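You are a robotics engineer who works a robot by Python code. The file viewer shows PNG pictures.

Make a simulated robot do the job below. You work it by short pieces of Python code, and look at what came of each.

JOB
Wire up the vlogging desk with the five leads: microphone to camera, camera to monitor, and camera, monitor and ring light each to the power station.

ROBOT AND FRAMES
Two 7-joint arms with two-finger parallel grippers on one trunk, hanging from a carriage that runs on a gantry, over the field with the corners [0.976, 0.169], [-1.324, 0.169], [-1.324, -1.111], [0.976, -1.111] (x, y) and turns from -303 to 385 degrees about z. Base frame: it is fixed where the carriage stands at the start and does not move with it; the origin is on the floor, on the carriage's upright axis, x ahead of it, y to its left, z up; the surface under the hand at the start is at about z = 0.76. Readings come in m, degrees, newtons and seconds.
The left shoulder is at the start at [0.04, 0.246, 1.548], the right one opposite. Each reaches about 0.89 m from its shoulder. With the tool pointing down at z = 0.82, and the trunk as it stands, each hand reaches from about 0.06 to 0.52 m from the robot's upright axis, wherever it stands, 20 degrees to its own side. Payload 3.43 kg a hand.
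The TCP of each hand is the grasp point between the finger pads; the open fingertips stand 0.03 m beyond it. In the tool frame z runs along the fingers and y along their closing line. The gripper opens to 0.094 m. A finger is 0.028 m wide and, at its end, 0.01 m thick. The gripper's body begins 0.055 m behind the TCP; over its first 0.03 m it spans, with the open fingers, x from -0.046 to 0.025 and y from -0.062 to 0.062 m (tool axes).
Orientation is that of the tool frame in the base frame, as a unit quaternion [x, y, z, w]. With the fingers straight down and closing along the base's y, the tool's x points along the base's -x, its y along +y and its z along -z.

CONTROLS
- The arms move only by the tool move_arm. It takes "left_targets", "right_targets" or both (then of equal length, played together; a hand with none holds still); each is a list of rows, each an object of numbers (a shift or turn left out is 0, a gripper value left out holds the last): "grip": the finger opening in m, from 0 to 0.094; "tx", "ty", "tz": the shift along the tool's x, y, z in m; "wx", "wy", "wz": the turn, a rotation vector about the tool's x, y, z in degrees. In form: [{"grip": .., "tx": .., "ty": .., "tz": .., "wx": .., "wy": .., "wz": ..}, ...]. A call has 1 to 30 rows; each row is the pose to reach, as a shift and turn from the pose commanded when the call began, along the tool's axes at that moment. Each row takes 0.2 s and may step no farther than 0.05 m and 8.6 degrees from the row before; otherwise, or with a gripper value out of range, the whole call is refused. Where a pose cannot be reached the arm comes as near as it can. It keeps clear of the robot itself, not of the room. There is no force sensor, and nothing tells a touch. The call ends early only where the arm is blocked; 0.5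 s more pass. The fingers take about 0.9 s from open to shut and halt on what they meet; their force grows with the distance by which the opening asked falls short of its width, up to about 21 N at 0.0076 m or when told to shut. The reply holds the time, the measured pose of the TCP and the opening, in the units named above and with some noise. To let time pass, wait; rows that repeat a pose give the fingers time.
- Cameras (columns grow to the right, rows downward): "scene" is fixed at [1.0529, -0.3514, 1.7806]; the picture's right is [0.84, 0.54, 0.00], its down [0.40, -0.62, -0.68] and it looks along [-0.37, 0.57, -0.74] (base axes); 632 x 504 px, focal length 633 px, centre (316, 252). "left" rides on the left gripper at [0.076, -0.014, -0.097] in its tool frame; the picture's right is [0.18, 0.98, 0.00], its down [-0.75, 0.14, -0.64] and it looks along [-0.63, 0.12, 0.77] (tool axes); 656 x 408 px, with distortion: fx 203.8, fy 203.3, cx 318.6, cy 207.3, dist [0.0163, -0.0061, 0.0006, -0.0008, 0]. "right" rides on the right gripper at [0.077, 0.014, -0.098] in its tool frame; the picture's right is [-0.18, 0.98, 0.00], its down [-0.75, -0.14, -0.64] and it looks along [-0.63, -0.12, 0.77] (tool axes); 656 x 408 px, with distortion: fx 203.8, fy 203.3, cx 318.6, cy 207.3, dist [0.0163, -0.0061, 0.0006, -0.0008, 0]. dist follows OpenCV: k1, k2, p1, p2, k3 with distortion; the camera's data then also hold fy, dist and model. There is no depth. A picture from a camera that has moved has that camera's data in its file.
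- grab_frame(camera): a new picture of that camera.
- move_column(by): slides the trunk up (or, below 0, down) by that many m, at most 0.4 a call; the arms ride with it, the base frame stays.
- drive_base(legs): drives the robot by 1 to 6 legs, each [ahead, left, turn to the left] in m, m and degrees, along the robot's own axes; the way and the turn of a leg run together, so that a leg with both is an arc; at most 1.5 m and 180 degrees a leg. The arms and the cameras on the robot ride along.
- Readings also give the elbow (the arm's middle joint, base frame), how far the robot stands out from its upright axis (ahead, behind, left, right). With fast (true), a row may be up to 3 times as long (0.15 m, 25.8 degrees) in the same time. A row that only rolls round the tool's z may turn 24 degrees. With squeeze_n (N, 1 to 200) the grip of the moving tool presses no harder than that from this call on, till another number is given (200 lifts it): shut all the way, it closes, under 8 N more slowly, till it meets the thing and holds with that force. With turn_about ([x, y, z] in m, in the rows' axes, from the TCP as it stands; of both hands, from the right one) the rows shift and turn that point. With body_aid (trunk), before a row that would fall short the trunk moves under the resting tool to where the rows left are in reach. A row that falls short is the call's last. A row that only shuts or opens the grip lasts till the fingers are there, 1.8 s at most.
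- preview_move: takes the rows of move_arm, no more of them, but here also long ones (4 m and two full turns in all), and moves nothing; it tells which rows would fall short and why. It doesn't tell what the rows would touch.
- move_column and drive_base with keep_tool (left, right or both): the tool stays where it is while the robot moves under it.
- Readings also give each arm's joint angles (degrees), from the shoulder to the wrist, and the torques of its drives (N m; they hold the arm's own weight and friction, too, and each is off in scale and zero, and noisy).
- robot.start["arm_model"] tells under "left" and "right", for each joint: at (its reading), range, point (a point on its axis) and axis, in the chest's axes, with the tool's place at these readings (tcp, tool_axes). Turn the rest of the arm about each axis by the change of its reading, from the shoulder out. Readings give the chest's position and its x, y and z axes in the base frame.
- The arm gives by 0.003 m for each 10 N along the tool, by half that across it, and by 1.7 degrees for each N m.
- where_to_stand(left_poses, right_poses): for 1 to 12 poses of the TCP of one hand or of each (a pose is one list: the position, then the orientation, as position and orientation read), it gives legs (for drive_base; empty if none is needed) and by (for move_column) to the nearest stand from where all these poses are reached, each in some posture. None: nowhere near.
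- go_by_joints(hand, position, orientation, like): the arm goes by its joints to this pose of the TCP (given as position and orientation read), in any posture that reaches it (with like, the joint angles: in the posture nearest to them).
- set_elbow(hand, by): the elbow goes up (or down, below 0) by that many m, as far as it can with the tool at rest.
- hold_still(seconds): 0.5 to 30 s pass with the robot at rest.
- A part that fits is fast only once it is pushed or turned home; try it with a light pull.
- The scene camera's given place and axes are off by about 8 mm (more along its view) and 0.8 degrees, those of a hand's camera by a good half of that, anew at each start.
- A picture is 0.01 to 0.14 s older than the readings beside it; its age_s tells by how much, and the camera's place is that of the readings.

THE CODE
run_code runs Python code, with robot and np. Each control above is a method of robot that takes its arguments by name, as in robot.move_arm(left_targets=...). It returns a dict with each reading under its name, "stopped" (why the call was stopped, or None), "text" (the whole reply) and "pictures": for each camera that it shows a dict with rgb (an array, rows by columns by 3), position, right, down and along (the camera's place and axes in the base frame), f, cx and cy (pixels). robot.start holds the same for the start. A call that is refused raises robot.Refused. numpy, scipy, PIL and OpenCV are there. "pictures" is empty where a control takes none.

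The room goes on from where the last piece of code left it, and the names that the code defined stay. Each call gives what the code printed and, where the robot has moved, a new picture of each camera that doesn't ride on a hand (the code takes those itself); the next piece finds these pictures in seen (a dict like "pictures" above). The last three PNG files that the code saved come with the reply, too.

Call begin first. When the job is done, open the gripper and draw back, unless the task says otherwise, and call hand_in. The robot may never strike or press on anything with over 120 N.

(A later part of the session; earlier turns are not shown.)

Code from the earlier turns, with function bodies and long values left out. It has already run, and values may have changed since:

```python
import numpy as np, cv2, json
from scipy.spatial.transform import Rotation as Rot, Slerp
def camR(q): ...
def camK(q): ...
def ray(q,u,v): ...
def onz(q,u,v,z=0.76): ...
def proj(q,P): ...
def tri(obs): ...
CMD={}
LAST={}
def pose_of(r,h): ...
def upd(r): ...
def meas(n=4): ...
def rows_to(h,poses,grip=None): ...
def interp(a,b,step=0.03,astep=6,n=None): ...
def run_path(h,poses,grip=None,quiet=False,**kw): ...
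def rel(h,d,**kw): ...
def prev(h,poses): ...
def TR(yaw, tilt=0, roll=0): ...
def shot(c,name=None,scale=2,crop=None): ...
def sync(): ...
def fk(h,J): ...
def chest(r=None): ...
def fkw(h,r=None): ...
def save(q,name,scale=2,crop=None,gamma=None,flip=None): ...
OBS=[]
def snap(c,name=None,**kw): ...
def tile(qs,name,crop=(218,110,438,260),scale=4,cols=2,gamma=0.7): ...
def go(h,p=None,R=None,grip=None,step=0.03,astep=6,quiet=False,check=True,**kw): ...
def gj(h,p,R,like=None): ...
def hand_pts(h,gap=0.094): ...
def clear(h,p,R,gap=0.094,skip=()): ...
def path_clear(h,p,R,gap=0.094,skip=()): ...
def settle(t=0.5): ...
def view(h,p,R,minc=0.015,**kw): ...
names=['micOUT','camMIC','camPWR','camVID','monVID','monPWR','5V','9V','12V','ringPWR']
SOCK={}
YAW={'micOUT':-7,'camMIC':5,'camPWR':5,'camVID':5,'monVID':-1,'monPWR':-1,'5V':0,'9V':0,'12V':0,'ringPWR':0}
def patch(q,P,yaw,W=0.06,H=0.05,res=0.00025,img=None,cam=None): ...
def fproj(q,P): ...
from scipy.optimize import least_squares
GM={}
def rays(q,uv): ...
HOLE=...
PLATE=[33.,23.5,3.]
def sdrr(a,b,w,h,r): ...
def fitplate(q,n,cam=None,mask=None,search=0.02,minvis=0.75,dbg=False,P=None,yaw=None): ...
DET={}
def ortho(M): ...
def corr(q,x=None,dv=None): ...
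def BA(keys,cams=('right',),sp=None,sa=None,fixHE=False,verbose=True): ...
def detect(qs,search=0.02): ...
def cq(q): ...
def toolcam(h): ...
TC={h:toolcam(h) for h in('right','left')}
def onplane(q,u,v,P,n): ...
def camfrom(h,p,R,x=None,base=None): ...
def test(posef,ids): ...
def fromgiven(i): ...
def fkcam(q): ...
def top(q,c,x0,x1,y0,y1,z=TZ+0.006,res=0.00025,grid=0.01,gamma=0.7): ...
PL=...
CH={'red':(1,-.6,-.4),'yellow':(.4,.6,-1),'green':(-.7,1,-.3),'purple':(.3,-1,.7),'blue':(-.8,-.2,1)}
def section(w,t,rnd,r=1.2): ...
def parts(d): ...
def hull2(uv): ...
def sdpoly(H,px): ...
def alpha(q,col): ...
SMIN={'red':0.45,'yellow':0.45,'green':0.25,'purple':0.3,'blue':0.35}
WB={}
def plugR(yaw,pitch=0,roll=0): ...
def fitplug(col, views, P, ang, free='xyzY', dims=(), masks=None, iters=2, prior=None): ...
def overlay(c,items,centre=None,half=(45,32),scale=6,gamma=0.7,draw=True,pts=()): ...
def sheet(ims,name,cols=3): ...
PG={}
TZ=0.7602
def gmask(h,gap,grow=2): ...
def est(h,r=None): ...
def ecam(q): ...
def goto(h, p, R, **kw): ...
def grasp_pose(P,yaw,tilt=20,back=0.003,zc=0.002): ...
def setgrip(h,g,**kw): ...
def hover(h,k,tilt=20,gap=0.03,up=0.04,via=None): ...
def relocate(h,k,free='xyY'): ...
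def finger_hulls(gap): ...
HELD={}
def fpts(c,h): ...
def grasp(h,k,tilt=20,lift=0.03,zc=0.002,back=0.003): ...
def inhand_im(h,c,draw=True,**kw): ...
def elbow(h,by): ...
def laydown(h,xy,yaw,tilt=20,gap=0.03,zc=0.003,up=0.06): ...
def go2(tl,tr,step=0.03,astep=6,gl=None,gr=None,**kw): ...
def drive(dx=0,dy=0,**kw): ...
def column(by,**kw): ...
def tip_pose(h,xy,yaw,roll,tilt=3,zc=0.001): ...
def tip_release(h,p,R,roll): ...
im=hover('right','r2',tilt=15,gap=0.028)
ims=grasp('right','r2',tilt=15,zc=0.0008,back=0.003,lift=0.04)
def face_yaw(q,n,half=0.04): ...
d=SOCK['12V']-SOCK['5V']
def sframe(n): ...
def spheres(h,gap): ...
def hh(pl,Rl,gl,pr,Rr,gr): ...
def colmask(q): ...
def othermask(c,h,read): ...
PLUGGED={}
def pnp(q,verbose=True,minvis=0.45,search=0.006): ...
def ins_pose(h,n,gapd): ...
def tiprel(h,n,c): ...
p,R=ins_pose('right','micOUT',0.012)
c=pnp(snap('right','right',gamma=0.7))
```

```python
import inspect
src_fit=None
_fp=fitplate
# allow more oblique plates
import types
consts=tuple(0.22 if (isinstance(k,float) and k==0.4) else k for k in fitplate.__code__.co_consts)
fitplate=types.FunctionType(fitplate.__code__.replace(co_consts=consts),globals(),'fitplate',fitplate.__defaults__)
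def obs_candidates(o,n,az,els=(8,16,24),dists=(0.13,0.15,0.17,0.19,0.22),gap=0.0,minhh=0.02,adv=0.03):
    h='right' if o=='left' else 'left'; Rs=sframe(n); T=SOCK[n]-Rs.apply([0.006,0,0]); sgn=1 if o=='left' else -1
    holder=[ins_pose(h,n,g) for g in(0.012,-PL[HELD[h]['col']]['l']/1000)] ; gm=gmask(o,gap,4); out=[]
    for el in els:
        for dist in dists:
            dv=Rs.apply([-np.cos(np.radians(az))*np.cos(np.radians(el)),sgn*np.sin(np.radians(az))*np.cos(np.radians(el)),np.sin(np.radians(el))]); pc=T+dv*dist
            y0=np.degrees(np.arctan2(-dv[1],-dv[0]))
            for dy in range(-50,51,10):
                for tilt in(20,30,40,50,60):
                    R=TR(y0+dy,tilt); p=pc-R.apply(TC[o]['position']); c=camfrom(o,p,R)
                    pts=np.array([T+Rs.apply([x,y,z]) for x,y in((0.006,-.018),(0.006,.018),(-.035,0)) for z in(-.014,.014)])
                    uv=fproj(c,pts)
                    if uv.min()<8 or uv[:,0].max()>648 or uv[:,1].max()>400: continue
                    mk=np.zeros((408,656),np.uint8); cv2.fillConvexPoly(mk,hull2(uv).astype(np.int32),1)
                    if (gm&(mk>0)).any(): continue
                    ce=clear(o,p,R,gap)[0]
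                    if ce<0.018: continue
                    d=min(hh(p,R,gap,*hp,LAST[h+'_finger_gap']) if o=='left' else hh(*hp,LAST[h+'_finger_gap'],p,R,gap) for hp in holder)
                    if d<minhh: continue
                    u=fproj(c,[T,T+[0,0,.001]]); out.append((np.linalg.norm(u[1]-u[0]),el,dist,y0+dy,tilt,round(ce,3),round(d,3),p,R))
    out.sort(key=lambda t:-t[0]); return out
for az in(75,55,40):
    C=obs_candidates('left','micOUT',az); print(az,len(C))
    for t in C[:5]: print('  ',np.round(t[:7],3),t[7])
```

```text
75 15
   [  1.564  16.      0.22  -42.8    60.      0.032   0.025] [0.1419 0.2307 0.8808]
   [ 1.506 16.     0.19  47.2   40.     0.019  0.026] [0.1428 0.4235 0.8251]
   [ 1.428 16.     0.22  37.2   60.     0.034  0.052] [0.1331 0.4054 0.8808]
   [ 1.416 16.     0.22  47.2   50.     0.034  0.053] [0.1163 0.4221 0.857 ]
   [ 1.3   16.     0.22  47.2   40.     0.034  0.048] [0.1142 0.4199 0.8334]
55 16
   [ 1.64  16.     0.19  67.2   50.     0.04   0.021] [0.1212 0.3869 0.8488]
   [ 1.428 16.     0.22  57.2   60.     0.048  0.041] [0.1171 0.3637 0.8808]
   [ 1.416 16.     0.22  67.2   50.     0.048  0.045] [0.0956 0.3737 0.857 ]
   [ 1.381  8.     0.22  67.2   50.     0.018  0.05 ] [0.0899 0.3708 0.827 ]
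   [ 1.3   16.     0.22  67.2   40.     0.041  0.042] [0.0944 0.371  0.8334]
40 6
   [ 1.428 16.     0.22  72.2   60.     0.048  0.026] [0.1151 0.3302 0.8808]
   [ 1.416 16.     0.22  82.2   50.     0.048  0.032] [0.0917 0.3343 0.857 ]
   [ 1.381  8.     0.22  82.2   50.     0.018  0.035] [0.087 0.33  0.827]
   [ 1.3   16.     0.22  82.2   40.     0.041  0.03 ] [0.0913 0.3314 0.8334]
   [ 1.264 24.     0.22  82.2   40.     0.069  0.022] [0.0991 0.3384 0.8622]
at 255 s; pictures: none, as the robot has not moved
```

```python
def safe_go(h,p,R,gap=None,minc=0.012,minhh=0.012,**kw):
    g=max(LAST[h+'_finger_gap'],gap or 0); o='left' if h=='right' else 'right'; go_=LAST[o+'_finger_gap']; p=np.array(p,float)
    c=path_clear(h,p,R,g)
    d=min((hh(a,b,g,*CMD[o],go_) if h=='left' else hh(*CMD[o],go_,a,b,g)) for a,b in interp(CMD[h],(p,R),0.01,3))
    if c[0]<minc or d<minhh: print('unsafe',c,d); raise RuntimeError('unsafe')
    return go(h,p,R,grip=gap,**kw)
C=obs_candidates('left','micOUT',75); t=[t for t in C if abs(t[3]-47.2)<1 and t[4]==50][0]
safe_go('left',[0.07,0.28,0.93],TR(50,45),gap=0.0)
safe_go('left',t[7],t[8]); settle()
print(LAST['left_elbow'])
def look(o,n,h='right',scale=10,half=(42,28),name='t',verbose=True):
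    ch=pnp(snap(h),verbose); co=pnp(snap(o),verbose); H=HELD[h]
    P=ch['tp']+ch['tR'].apply(H['P']); Rw=ch['tR']*H['R']; Rs=sframe(n)
    return ch,co,obsim(co,n,H['col'],P,Rw,scale,half)
def obsim(co,n,col,P,Rw,scale=10,half=(42,28)):
    Rs=sframe(n); k,hw,hh_=HOLE[n]
    hole=SOCK[n]+Rs.apply(np.c_[np.zeros(20 if k=='o' else 12),section(hw,hh_,k=='o',0.3)])/1000
    plate=SOCK[n]+Rs.apply(np.c_[np.zeros(12),section(PLATE[0],PLATE[1],False,3)])/1000
    ce=fproj(co,SOCK[n]-Rs.apply([0.012,0,0]))[0]
    return [overlay(co,[(col,P,Rw)],centre=ce,half=half,scale=scale,pts=[hole,plate],gamma=0.6),overlay(co,[(col,P,Rw)],centre=ce,half=half,scale=scale,draw=False,gamma=0.6)]
ch,co,ims=look('left','micOUT',half=(48,28)); sheet(ims,'t',2); print(tiprel('right','micOUT',ch)); save(OBS[-1],'left',1.5,gamma=0.7)
```

```text
left at [0.0687 0.2787 0.9314] err mm [-1.3 -1.3  1.4] ang 0.43 gap 0.0 J [-3.8, -6.0, 9.7, 96.2, -47.3, -49.9, -3.6]
left at [0.1149 0.4218 0.8571] err mm [-1.4 -0.3  0.1] ang 0.25 gap 0.0 J [25.8, -3.8, 4.5, 43.1, -32.4, -26.7, -21.0]
[-0.0231, -0.0016, 1.1307]
right pnp {'camMIC': np.float64(1.0), 'camPWR': np.float64(1.0), 'camVID': np.float64(1.0)} shift [-1.26 -0.09 -0.76] [-0.01  0.07 -0.02] sd [0.47 0.48 0.46] res 0.06
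no plates
(array([-12.3049,   1.2064,   0.552 ]), array([0.2318, 0.0066, 0.1767]))
at 260 s; pictures: scene, t.png, left.png
```

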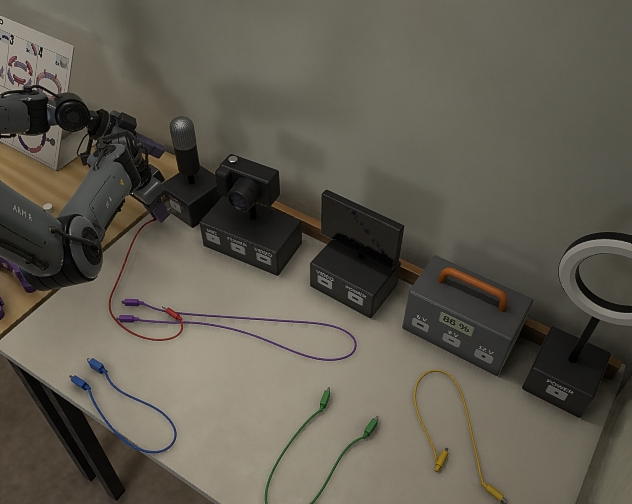

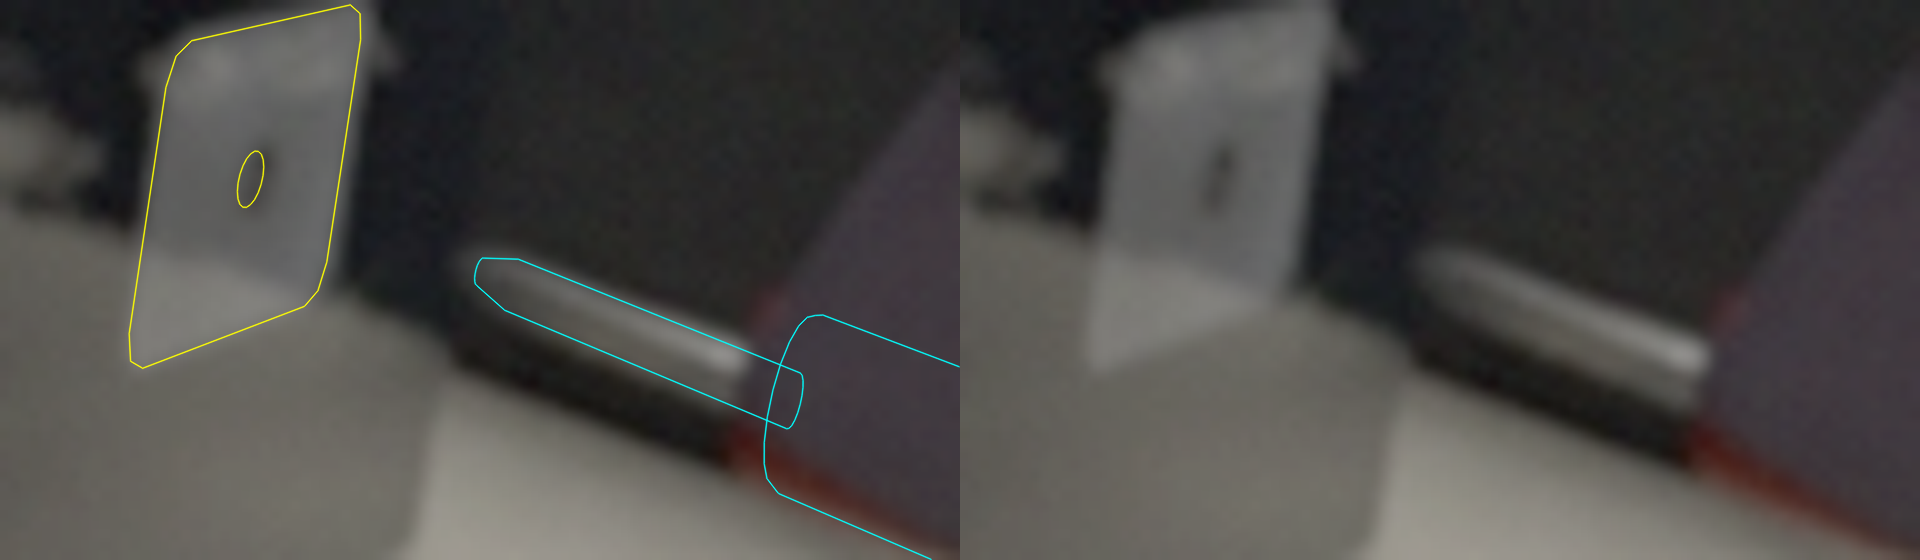

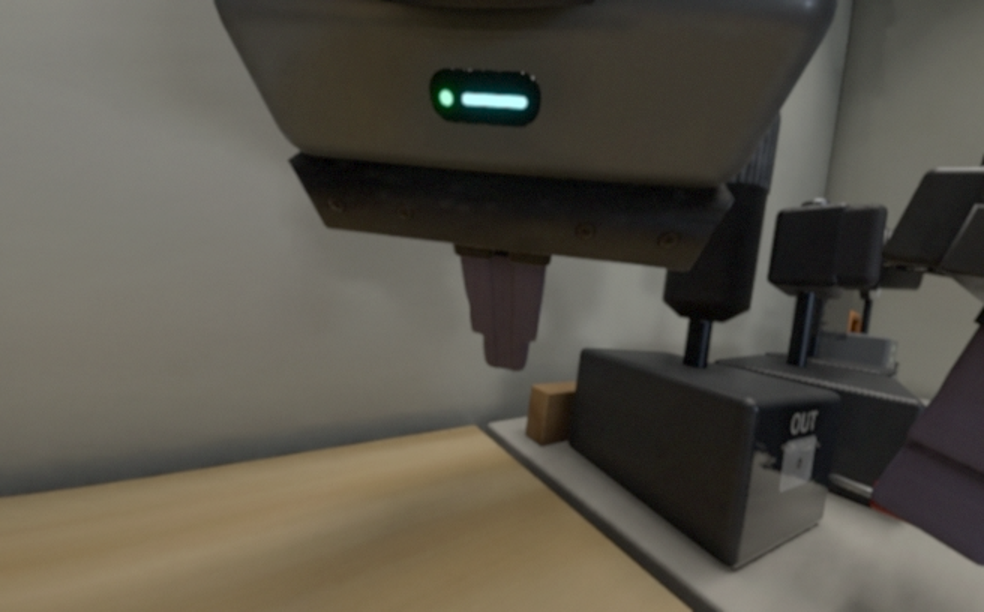

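```python
def adj(h,dx=0,dy=0,dz=0,pitch=0,yaw=0):
    H=HELD[h]; H['P']=H['P']+H['R'].apply([dx,dy,dz])/1000; H['R']=H['R']*plugR(yaw,pitch,0)
def servo(h,n,gapmm,off=(0,0),tol=0.2,it=5,verbose=True):
    Rs=sframe(n)
    for i in range(it):
        c=pnp(snap(h),False); t,a=tiprel(h,n,c); e=np.array([-gapmm,off[0],off[1]])-t
        if verbose: print('servo tip',np.round(t,2),'ang',np.round(a,2),len(c['D']))
        if np.abs(e[1:]).max()<tol and abs(e[0])<0.7 and np.abs(a).max()<0.6: break
        H=HELD[h]; p0,R0=CMD[h]; dR=Rs*(c['tR']*H['R']).inv() if np.abs(a).max()>0.4 else Rot.identity()
        arm=c['tR'].apply(H['P']+H['R'].apply([PL[H['col']]['l']/1000,0,0]))
        go(h,p0+Rs.apply(e)/1000+arm-dR.apply(arm),dR*R0,step=0.004,astep=2,quiet=True,check=False); settle()
    return c
adj('right',dx=1.3)
c=servo('right','micOUT',3.0)
ch,co,ims=look('left','micOUT',half=(40,22),verbose=False); sheet(ims,'t',2)
```

```text
servo tip [-11.01   1.22   0.55] ang [0.23 0.01 0.18] 3
servo tip [-2.32 -0.72 -1.1 ] ang [0.17 0.02 0.11] 3
servo tip [-3.72  0.35 -0.12] ang [ 0.2  -0.02  0.14] 3
servo tip [-3.24 -0.36 -0.14] ang [0.21 0.01 0.15] 3
servo tip [-2.49  0.26  0.81] ang [0.2  0.07 0.15] 3
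no plates
at 265 s; pictures: scene, t.png
```

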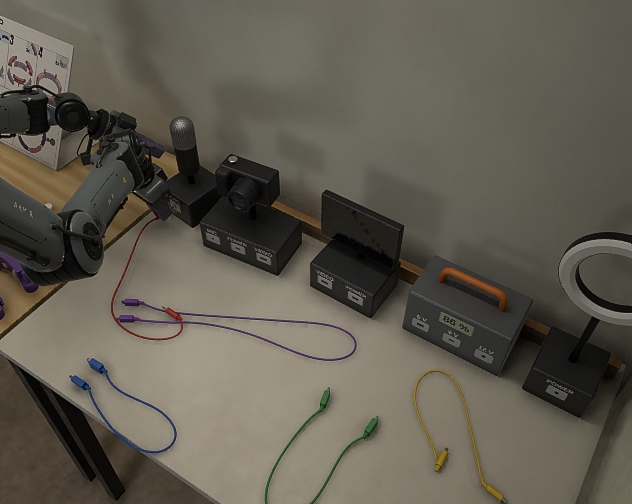

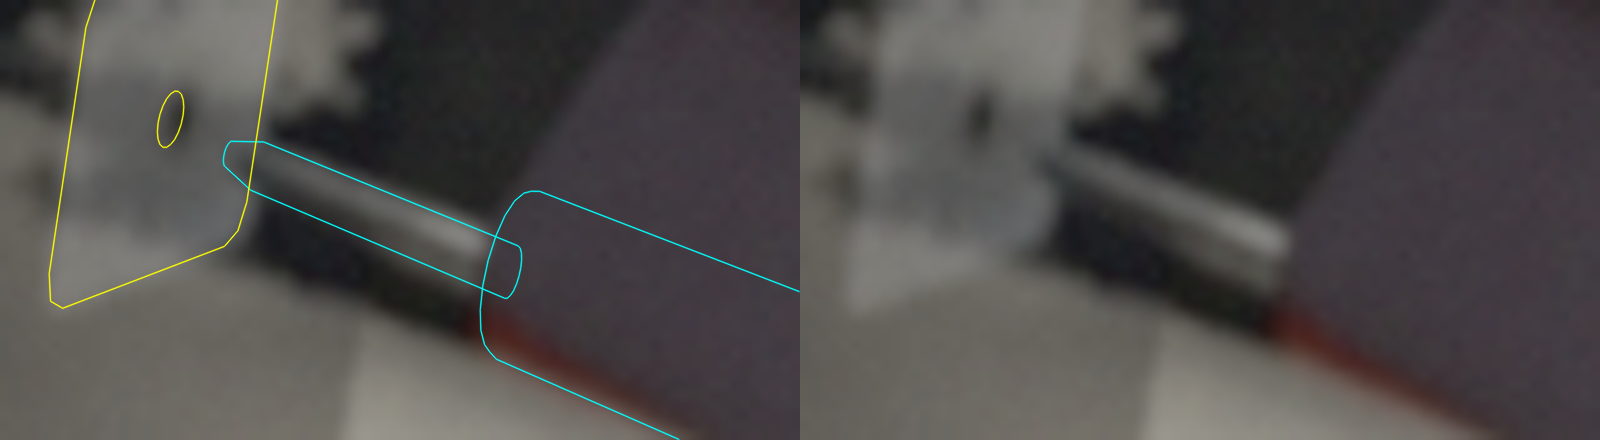

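```python
Rs=sframe('micOUT')
rel('right',Rs.apply([-0.003,0,0]),quiet=True,check=False); settle()
def probe():
    c=pnp(snap('right'),False); t,a=tiprel('right','micOUT',c); e=ecam(OBS[-1]); te,_=tiprel('right','micOUT',e)
    q=snap('left'); return np.concatenate([c['D'][n]['uv'] for n in('camMIC','camVID')]),t,te,q
u0,t0_,te0,q0=probe()
def shift(qa,qb,box):
    a=qa['rgb'][box[1]:box[3],box[0]:box[2]].astype(np.float32).mean(2);b=qb['rgb'][box[1]:box[3],box[0]:box[2]].astype(np.float32).mean(2)
    W=np.eye(2,3,dtype=np.float32); cv2.findTransformECC(a,b,W,cv2.MOTION_TRANSLATION,(3,100,1e-5),None,3); return W[:,2]
uu=fproj(ecam(q0),[SOCK['micOUT']-Rs.apply([0.022,0,0])])[0].astype(int); box=(uu[0]-25,uu[1]-18,uu[0]+14,uu[1]+16)
tot=np.zeros(3)
for d in [(0,0,0),(0,0,0),(0,0,.4),(0,0,.4),(0,0,-.4),(0,0,-.4),(0,.4,0),(0,.4,0),(0,-.4,0),(0,-.4,0),(1,0,0),(-1,0,0)]:
    rel('right',Rs.apply(d)/1000,quiet=True,check=False); settle(); tot+=d
    u,t,te,q=probe(); print('cmd',tot,'px',np.round(u-u0,2),'pnp',np.round(t-t0_,2),'read',np.round(te-te0,2),'obs px',np.round(shift(q0,q,box),2))
```

```text
cmd [0. 0. 0.] px [-0.07 -0.1  -0.01 -0.12] pnp [-0.05  0.15  0.12] read [-0.    0.02  0.05] obs px [0.11 0.14]
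cmd [0. 0. 0.] px [-0.05 -0.04  0.   -0.07] pnp [ 0.03  0.05 -0.01] read [0.   0.   0.05] obs px [0.13 0.09]
cmd [0.  0.  0.4] px [ 0.45 -0.87  0.6  -0.78] pnp [-0.11  0.04  1.04] read [-0.15  0.3   0.67] obs px [-0.11  0.58]
cmd [0.  0.  0.8] px [-0.72 -1.5  -0.15 -1.41] pnp [-0.18  1.61  2.01] read [0.2  2.22 1.54] obs px [0.23 0.85]
cmd [0.  0.  0.4] px [-0.91 -0.47 -0.49 -0.5 ] pnp [0.05 1.15 0.61] read [-0.19  0.99 -0.1 ] obs px [0.07 0.35]
cmd [0. 0. 0.] px [-0.93 -0.43 -0.5  -0.48] pnp [0.11 1.12 0.5 ] read [-0.19  0.99 -0.1 ] obs px [0.07 0.34]
cmd [0.  0.4 0. ] px [-0.91 -0.45 -0.49 -0.49] pnp [0.09 1.12 0.55] read [-0.19  0.99 -0.1 ] obs px [0.07 0.37]
cmd [0.  0.8 0. ] px [-0.88 -0.46 -0.48 -0.48] pnp [0.09 1.08 0.56] read [-0.19  0.99 -0.1 ] obs px [0.1  0.36]
cmd [0.  0.4 0. ] px [-0.89 -0.45 -0.48 -0.47] pnp [0.11 1.08 0.55] read [-0.19  0.99 -0.1 ] obs px [0.13 0.39]
cmd [0. 0. 0.] px [-0.91 -0.46 -0.51 -0.48] pnp [0.07 1.13 0.59] read [-0.19  0.99 -0.1 ] obs px [0.07 0.38]
cmd [1. 0. 0.] px [-1.91 -1.18 -1.76 -0.93] pnp [1.16 1.2  0.71] read [0.8  1.56 0.  ] obs px [3.17 1.57]
cmd [0. 0. 0.] px [-0.66 -0.36 -0.35 -0.4 ] pnp [-0.17  1.01  0.55] read [-0.78  1.11 -0.56] obs px [-0.17  0.07]
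at 277 s; pictures: scene
```

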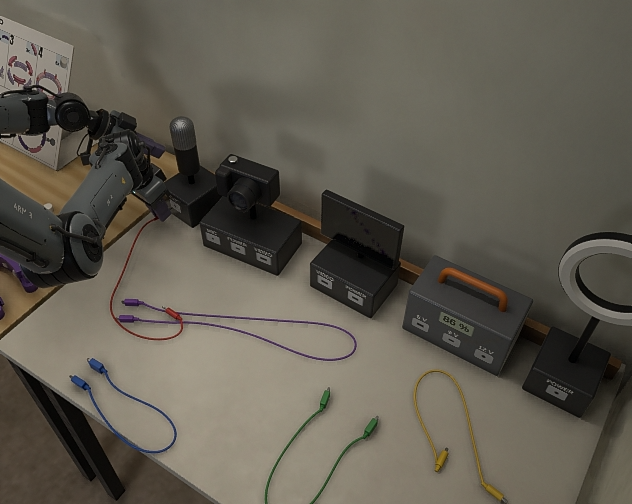

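```python
def torq(h,n=3):
    T=[settle()[h+'_joint torques'] for i in range(n)]; return np.mean(T,0)
def force(h,tau,tau0):
    p,R,ax=fkw(h); H=HELD.get(h); pt=p+R.apply(H['P'] if H else [0,0,0.03])
    J=np.array([np.cross(a,pt-o) for o,a in ax]); w=1/np.array([.5,.5,.3,.3,.12,.12,.1])
    return np.linalg.lstsq(J*w[:,None],(tau-tau0)*w,rcond=None)[0]   # force the hand exerts
def servo(h,n,gapmm,off=(0,0),tol=0.35,it=8,verbose=True):
    Rs=sframe(n)
    for i in range(it):
        c=pnp(snap(h),False); t,a=tiprel(h,n,c); e=np.array([-gapmm,off[0],off[1]])-t
        if verbose: print('servo tip',np.round(t,2),'ang',np.round(a,2),len(c['D']))
        if (np.abs(e[1:]).max()<tol and abs(e[0])<1.0 and np.abs(a).max()<0.7) or i==it-1: break
        if np.abs(e).max()<1.5: e[1:]*=0.7
        if np.linalg.norm(e)<0.7: e[0]=0.7*(1 if e[0]>0 else -1)
        H=HELD[h]; p0,R0=CMD[h]; dR=Rs*(c['tR']*H['R']).inv() if np.abs(a).max()>0.5 else Rot.identity()
        arm=c['tR'].apply(H['P']+H['R'].apply([PL[H['col']]['l']/1000,0,0]))
        go(h,p0+Rs.apply(e)/1000+arm-dR.apply(arm),dR*R0,step=0.004,astep=2,quiet=True,check=False); settle()
    return c
ST={}
def push(h,n,steps,fmax=10,reset=False,o=None):
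    Rs=sframe(n)
    if reset:
        c=pnp(snap(h),False); ST.update(tau0=torq(h),t0=tiprel(h,n,c)[0],cmd=np.zeros(3),e0=tiprel(h,n,ecam(OBS[-1]))[0])
    qs=[]
    for d in steps:
        d=np.array([d,0,0.]) if np.isscalar(d) else np.array(d,float)
        go(h,CMD[h][0]+Rs.apply(d)/1000,step=0.002,quiet=True,check=False); ST['cmd']+=d
        F=Rs.inv().apply(force(h,torq(h,2),ST['tau0'])); c=pnp(snap(h),False); t,a=tiprel(h,n,c); te=tiprel(h,n,ecam(OBS[-1]))[0]
        print('cmd',np.round(ST['t0']+ST['cmd'],1),'cam',np.round(t,1),'read',np.round(te-ST['e0']+ST['t0'],1),'F',np.round(F,1),'gap',LAST[h+'_finger_gap'],len(c['D']))
        if o: qs.append((c,snap(o)))
        if abs(F[0])>fmax: print('force limit'); break
    return qs
def strip(qs,n,h='right',scale=6,half=(40,22),cols=4,draw=True,name='t'):
    ims=[]
    for c,q in qs:
        H=HELD.get(h) or ST['H']; co=ecam(q); ims.append(obsim(co,n,H['col'],c['tp']+c['tR'].apply(H['P']),c['tR']*H['R'],scale,half)[0 if draw else 1])
    sheet(ims,name,cols)
c=servo('right','micOUT',2.0)
qs=push('right','micOUT',[1.5,1.5,1.5,1.5],fmax=7,reset=True,o='left'); strip(qs,'micOUT',draw=False)
```

```text
servo tip [-6.11  0.79 -0.13] ang [ 0.21 -0.01  0.13] 3
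servo tip [-2.45  0.67 -0.32] ang [ 0.23 -0.01  0.14] 3
servo tip [-1.83 -0.35  0.42] ang [ 0.21 -0.02  0.14] 3
servo tip [-2.55  0.33  0.28] ang [ 0.21 -0.01  0.14] 3
cmd [-1.   0.3  0.2] cam [-1. -0. -0.] read [-1.9 -0.  -0.9] F [-0.1 -0.  -0.1] gap 0.0109 3
cmd [0.5 0.3 0.2] cam [ 0.2 -0.1 -0. ] read [ 0.2  0.3 -0.4] F [-0.1 -0.   0.1] gap 0.0109 3
cmd [2.  0.3 0.2] cam [ 2.  -0.5 -0.2] read [ 1.6 -0.8 -0.7] F [ 0.3 -0.1 -0.3] gap 0.0109 3
cmd [3.5 0.3 0.2] cam [ 3.1 -0.5  0.1] read [ 3.2 -0.7 -0.5] F [ 1.2 -0.3 -1.6] gap 0.0109 3
at 288 s; pictures: scene, t.png
```

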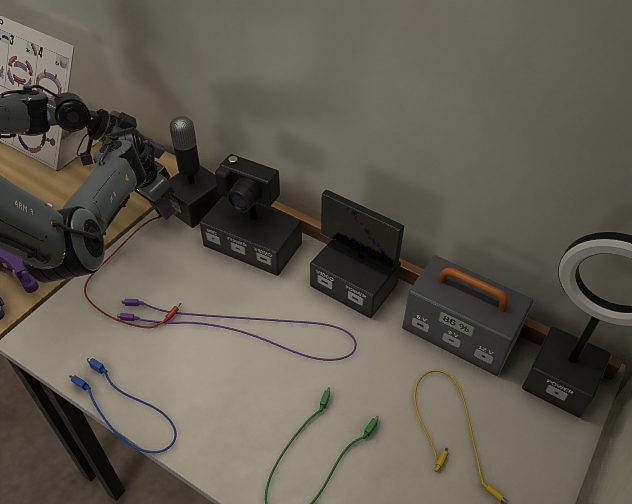

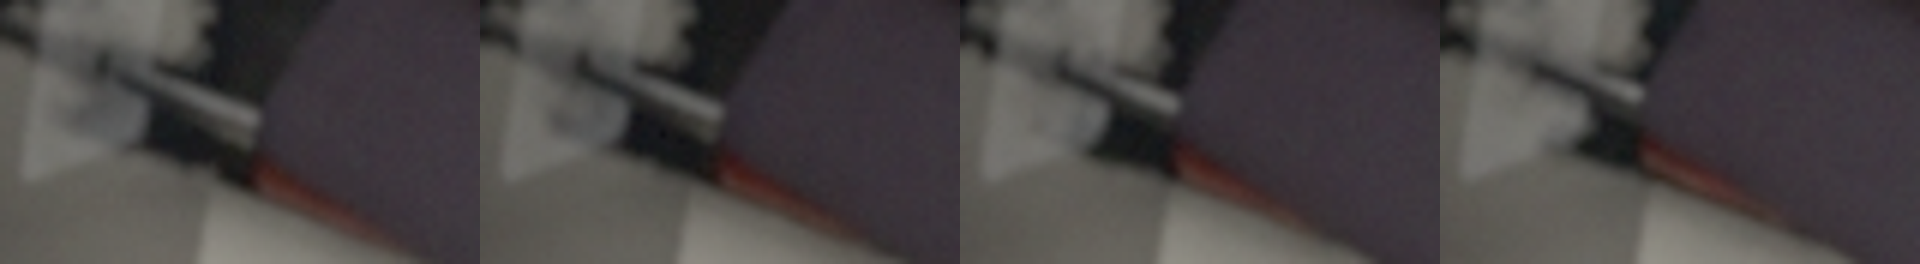

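```python
qs=push('right','micOUT',[(2,0.2,0.3),2,2,2,1.5,1],fmax=12,o='left'); strip(qs,'micOUT',draw=False,cols=3,half=(50,30))
```

```text
cmd [5.5 0.5 0.5] cam [ 4.3 -0.4  0.1] read [ 4.5 -0.3 -0.7] F [ 2.7  0.7 -2.7] gap 0.0109 3
cmd [7.5 0.5 0.5] cam [ 5.1 -0.3  0.1] read [ 5.  -0.2 -0.1] F [ 3.9  1.7 -3.4] gap 0.0109 3
cmd [9.5 0.5 0.5] cam [ 7.3 -0.1  0.3] read [ 7.4 -0.   0. ] F [ 3.5  2.5 -4.6] gap 0.0109 3
cmd [11.5  0.5  0.5] cam [ 8.9 -0.3  0.1] read [ 8.3 -0.4 -0.4] F [ 6.6  1.9 -5.6] gap 0.0109 3
cmd [13.   0.5  0.5] cam [ 9.8 -0.2  0.2] read [ 9.8 -0.3 -0.1] F [ 8.8  2.2 -6.9] gap 0.0109 3
cmd [14.   0.5  0.5] cam [10.  -0.3  0. ] read [ 9.4 -0.4 -0.6] F [ 8.9  1.4 -6.8] gap 0.0109 3
at 297 s; pictures: scene, t.png
```

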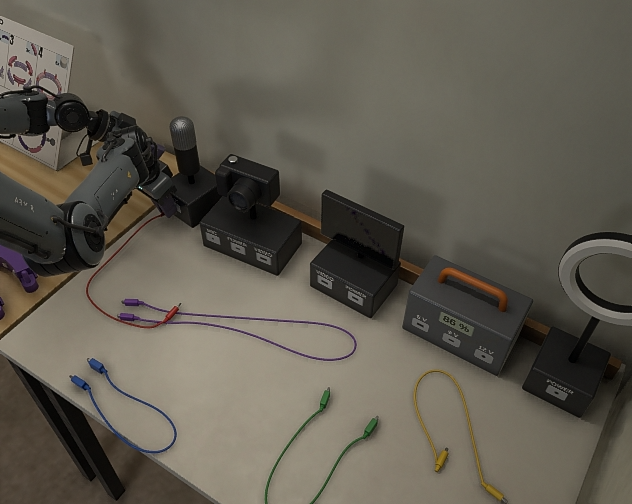

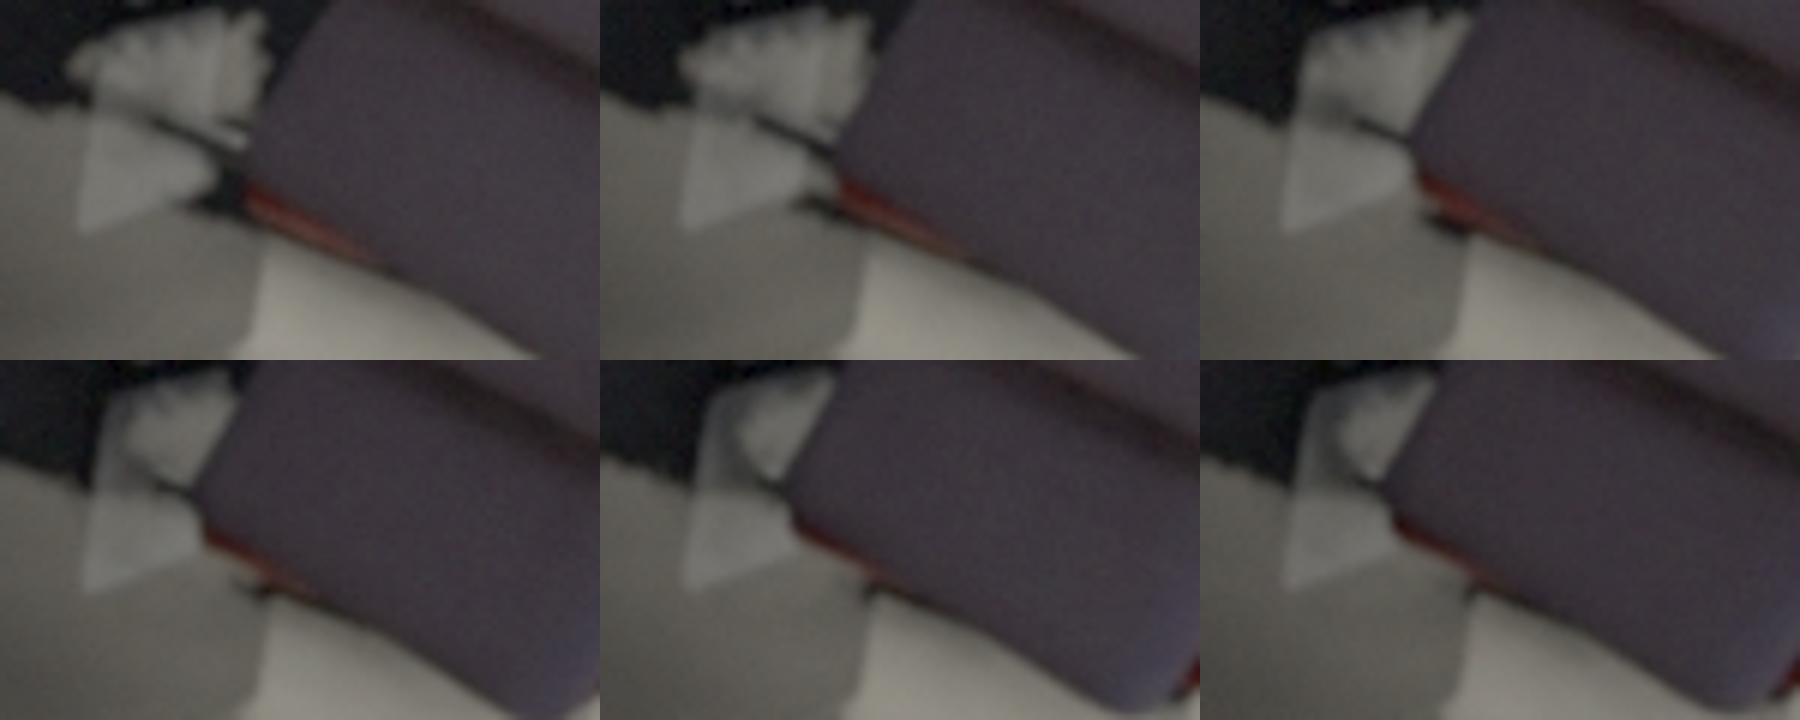

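```python
qs=push('right','micOUT',[(0.5,-0.3,0.9),(1.5,-0.1,0.5),1.5,1.5],fmax=16,o='left'); strip(qs,'micOUT',draw=False,cols=4,half=(40,30))
sheet([inhand_im('right',ecam(OBS[i]),False,gamma=0.5,half=(30,40),scale=8) for i in (len(OBS)-32,len(OBS)-2) if OBS[i]['cam']=='right'],'u')
```

```text
cmd [14.5  0.2  1.4] cam [10.  -0.3  0.1] read [ 9.5 -0.4 -0.5] F [ 7.7  0.8 -4.2] gap 0.0109 3
cmd [16.   0.1  1.9] cam [10.4 -0.4  0.1] read [ 9.7  0.2 -1.1] F [10.   0.9 -5. ] gap 0.0109 3
cmd [17.5  0.1  1.9] cam [13.6 -0.5 -0.3] read [12.9 -0.2 -1.5] F [ 7.9  0.1 -1.8] gap 0.0109 3
cmd [19.   0.1  1.9] cam [14.4 -0.3  0. ] read [13.9  0.2 -1.3] F [ 9.3  0.9 -3.2] gap 0.0109 3
at 302 s; pictures: scene, t.png, u.png
```

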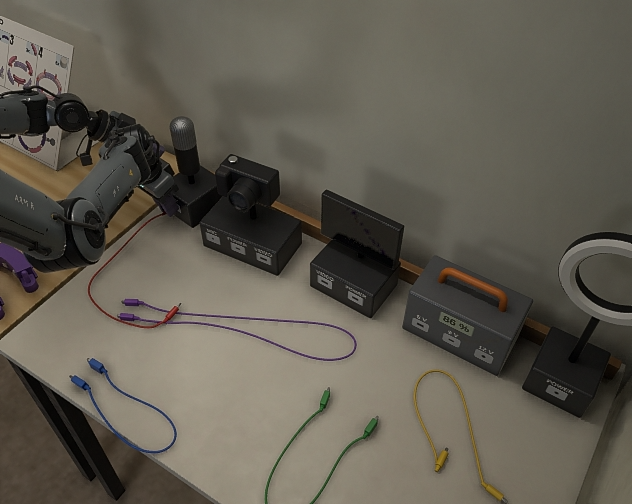

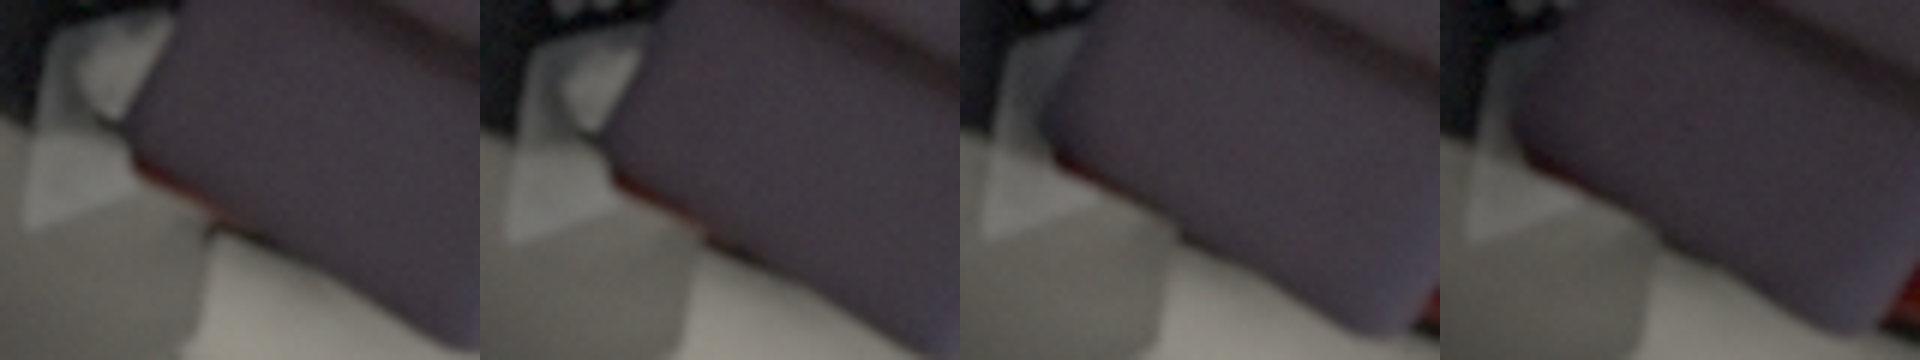

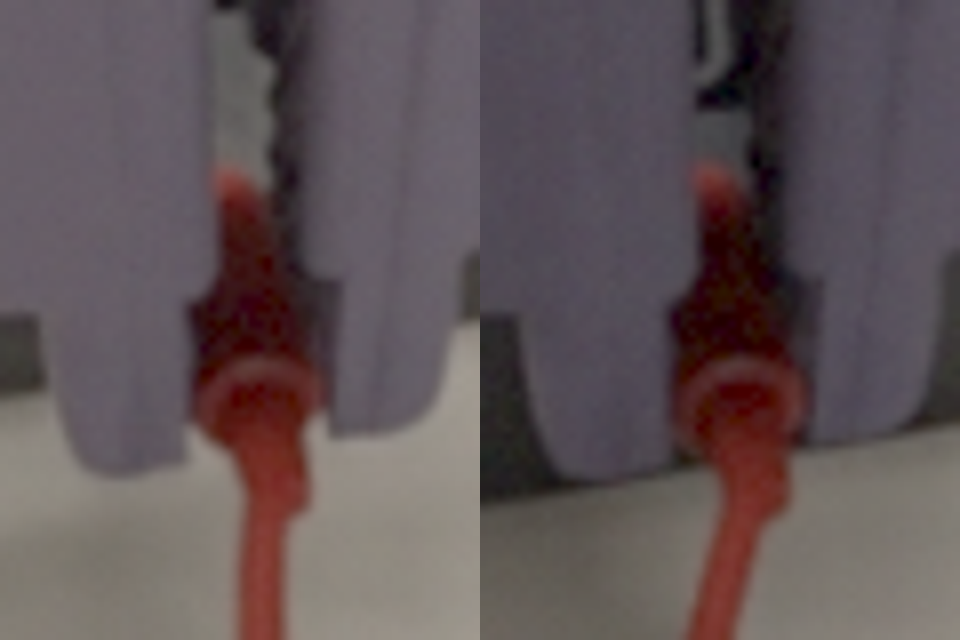

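```python
qs=push('right','micOUT',[(1.2,0,0.3),1.2],fmax=15,o='left')
qs+=push('right','micOUT',[(-3,0,-0.8),(-3,0,-0.8),(-1.5,0,-0.5),(-1.2,0,-0.3)],fmax=15,o='left'); strip(qs,'micOUT',draw=False,cols=6,half=(30,30),scale=5)
```

```text
cmd [20.2  0.1  2.2] cam [14.5 -0.4 -0.1] read [13.6 -0.3 -1.7] F [10.9  1.1 -4.3] gap 0.0109 3
cmd [21.4  0.1  2.2] cam [14.6 -0.4 -0.2] read [14.1 -0.2 -1.4] F [12.6  0.6 -3.4] gap 0.0109 3
cmd [18.4  0.1  1.4] cam [14.5 -0.3 -0.1] read [14.1  0.2 -1.3] F [ 8.2  0.9 -2.5] gap 0.0109 3
cmd [15.4  0.1  0.6] cam [14.6 -0.4 -0. ] read [14.5  0.3 -1.6] F [ 1.8  1.5 -0.2] gap 0.0109 3
cmd [13.9  0.1  0.1] cam [14.8 -0.5 -0.3] read [14.4 -0.1 -1.7] F [ 1.1  0.5 -2.5] gap 0.0109 3
cmd [12.7  0.1 -0.2] cam [14.7 -0.5 -0.1] read [14.2 -0.1 -1.6] F [-3.6  0.6  1.1] gap 0.0109 3
at 312 s; pictures: scene, t.png
```

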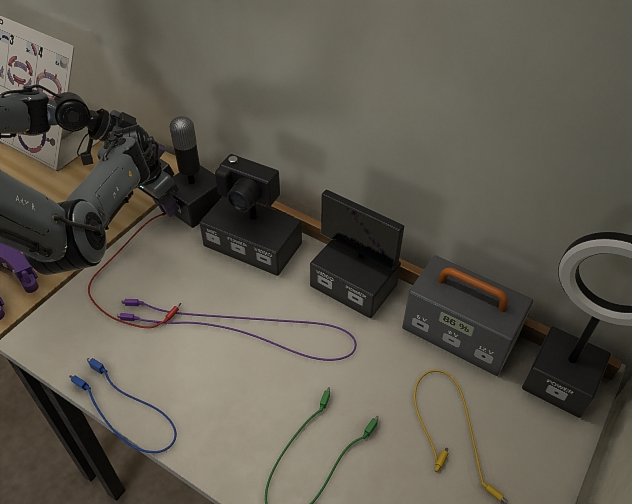

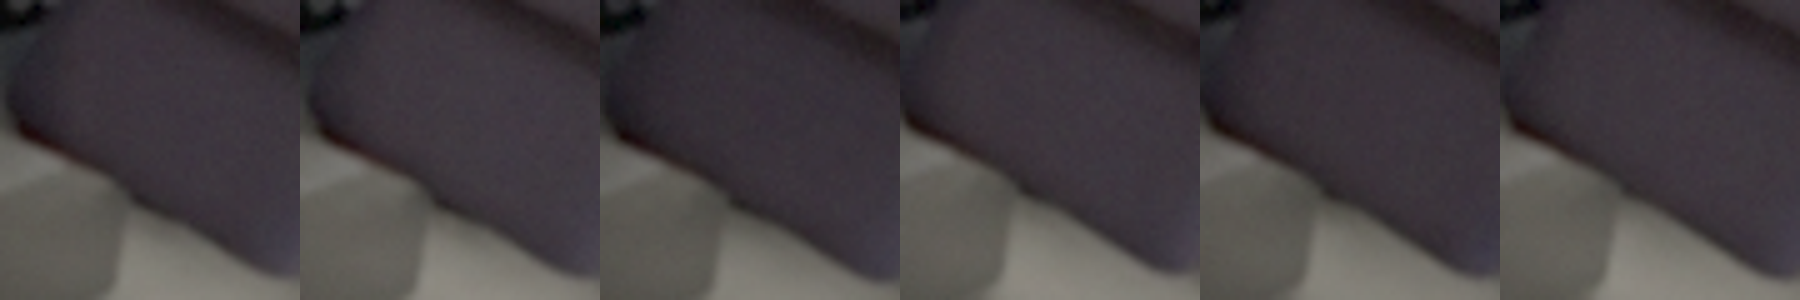

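```python
def release(h,n,gap=0.03):
    Rs=sframe(n); H=HELD.pop(h); ST['H']=H
    setgrip(h,gap); rel(h,Rs.apply([-0.006,0,0.004]),quiet=True,step=0.004,check=False); rel(h,Rs.apply([-0.03,0,0.04]),quiet=True,step=0.015); settle()
    PLUGGED[n]=H['col']
def seat(o,n,scale=10,half=(44,28)):
    co=pnp(snap(o)); return obsim(co,n,PLUGGED[n],SOCK[n],sframe(n),scale,half)
push('right','micOUT',[(1.8,0,0)])
release('right','micOUT')
ims=seat('left','micOUT'); ims+=seat('right','micOUT',half=(44,28)); sheet(ims,'t',2)
```

```text
cmd [14.5  0.1 -0.2] cam [14.9 -0.6 -0.3] read [14.6 -0.5 -1.5] F [-0.   0.2 -0.6] gap 0.0109 3
no plates
right pnp {'camMIC': np.float64(1.0), 'camPWR': np.float64(1.0), 'camVID': np.float64(1.0)} shift [-0.17 -0.45  0.38] [-0.   -0.03 -0.08] sd [0.35 0.44 0.52] res 0.02
at 317 s; pictures: scene, t.png
```

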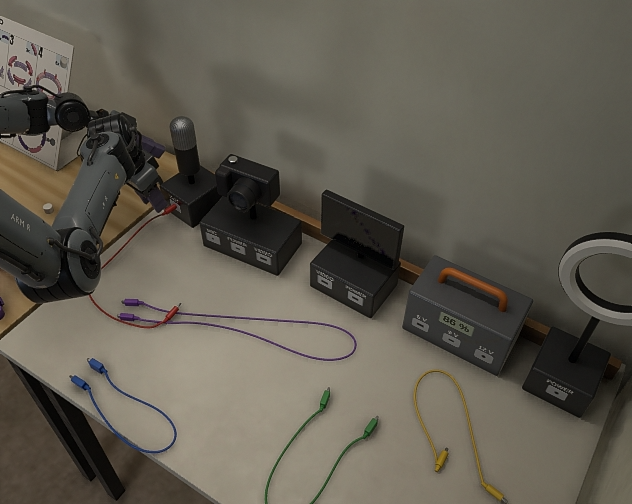

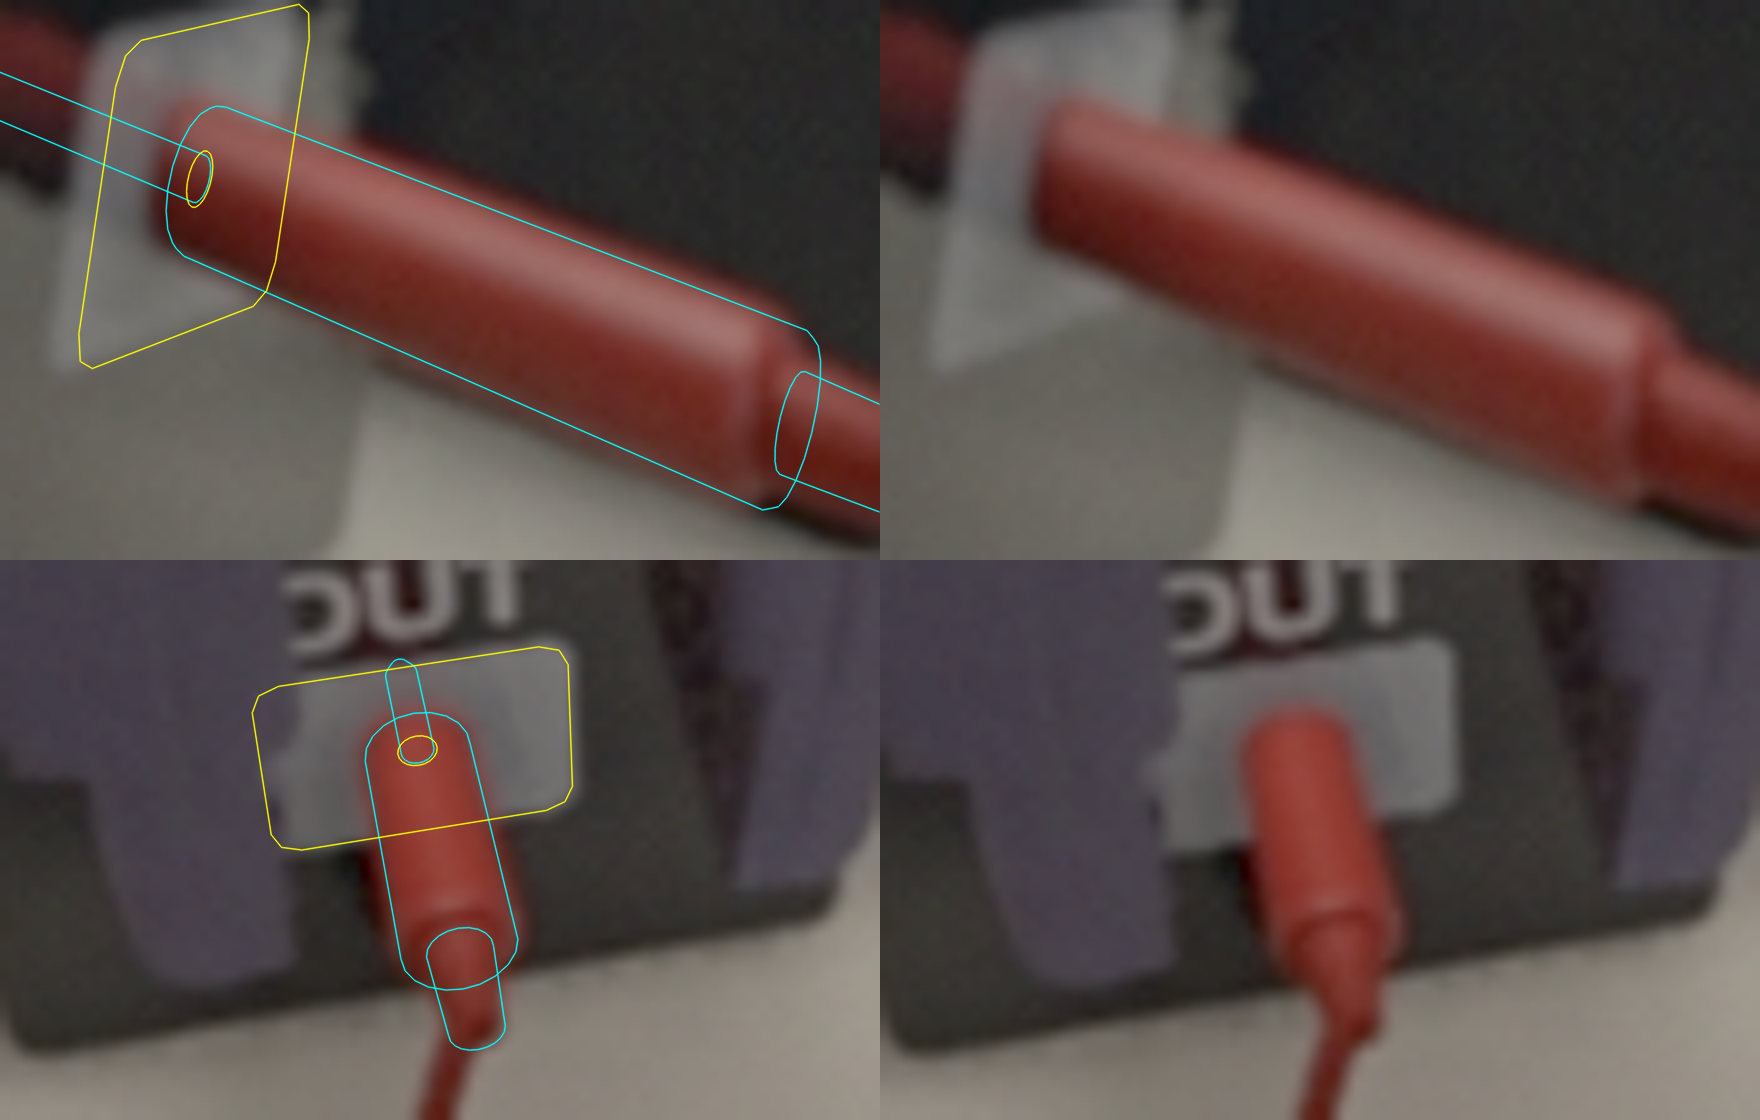

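```python
safe_go('left',[0.07,0.28,0.93],TR(50,45),quiet=True); safe_go('left',[0.05,0.17,0.96],TR(70,35))
safe_go('right',[0.33,0.2,0.89],TR(90,15),quiet=True)
safe_go('right',[0.40,0.15,0.86],TR(95,10),gap=0.05); settle()
c=ecam(snap('right')); save(top(c,c,0.24,0.50,0.03,0.22,res=0.0003),'t',1)
```

```text
left at [0.051  0.1663 0.9574] err mm [ 1.  -3.7 -2.6] ang 0.1 gap 0.0 J [-26.0, -3.0, -6.4, 121.5, -8.9, -61.8, -7.9]
right at [0.3987 0.1516 0.8618] err mm [-1.3  1.6  1.8] ang 0.31 gap 0.0499 J [-13.1, 9.4, -7.7, 103.7, -31.1, -77.4, 36.6]
at 323 s; pictures: scene, t.png
```

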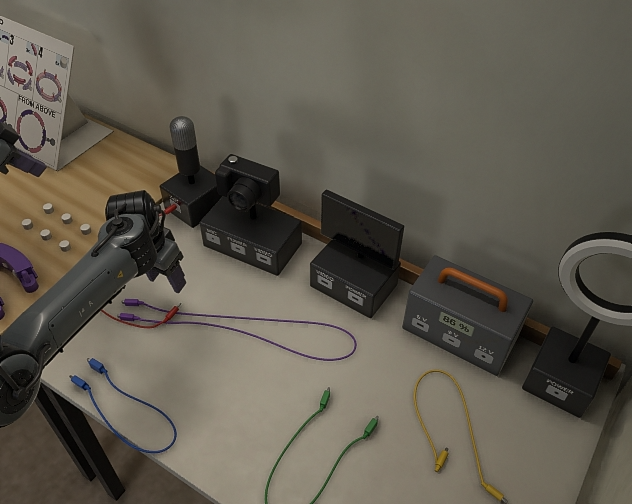

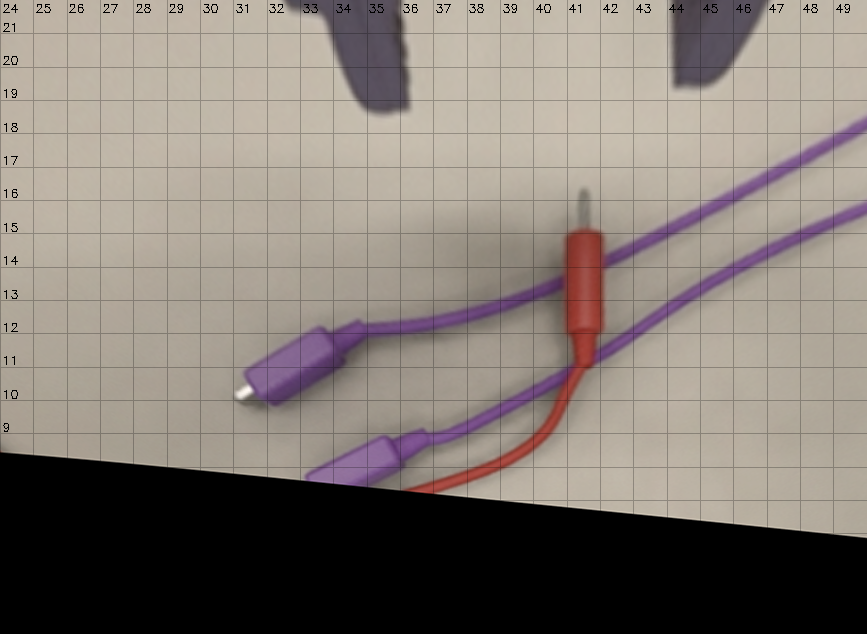

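```python
c0=c; V=[c0]
for p,a in(([0.41,0.16,0.83],(150,25)),([0.40,0.17,0.83],(45,25))):
    safe_go('right',p,TR(*a),gap=0.094,quiet=True); settle(); V.append(ecam(snap('right')))
P,ang,d,e=fitplug('red',V,[0.415,0.149,TZ+0.0095],[90,0,0],'xyzYP',masks=[gmask('right',v['gap']) for v in V]); print(P,ang,e)
PG['r1']=('red',P,ang)
sheet([overlay(v,[('red',P,plugR(*ang))],half=(50,40),scale=5) for v in V],'t')
```

```text
[0.4152 0.1473 0.7705] [90.7907  4.3954  0.    ] 0.13838039306428293
at 330 s; pictures: scene, t.png
```

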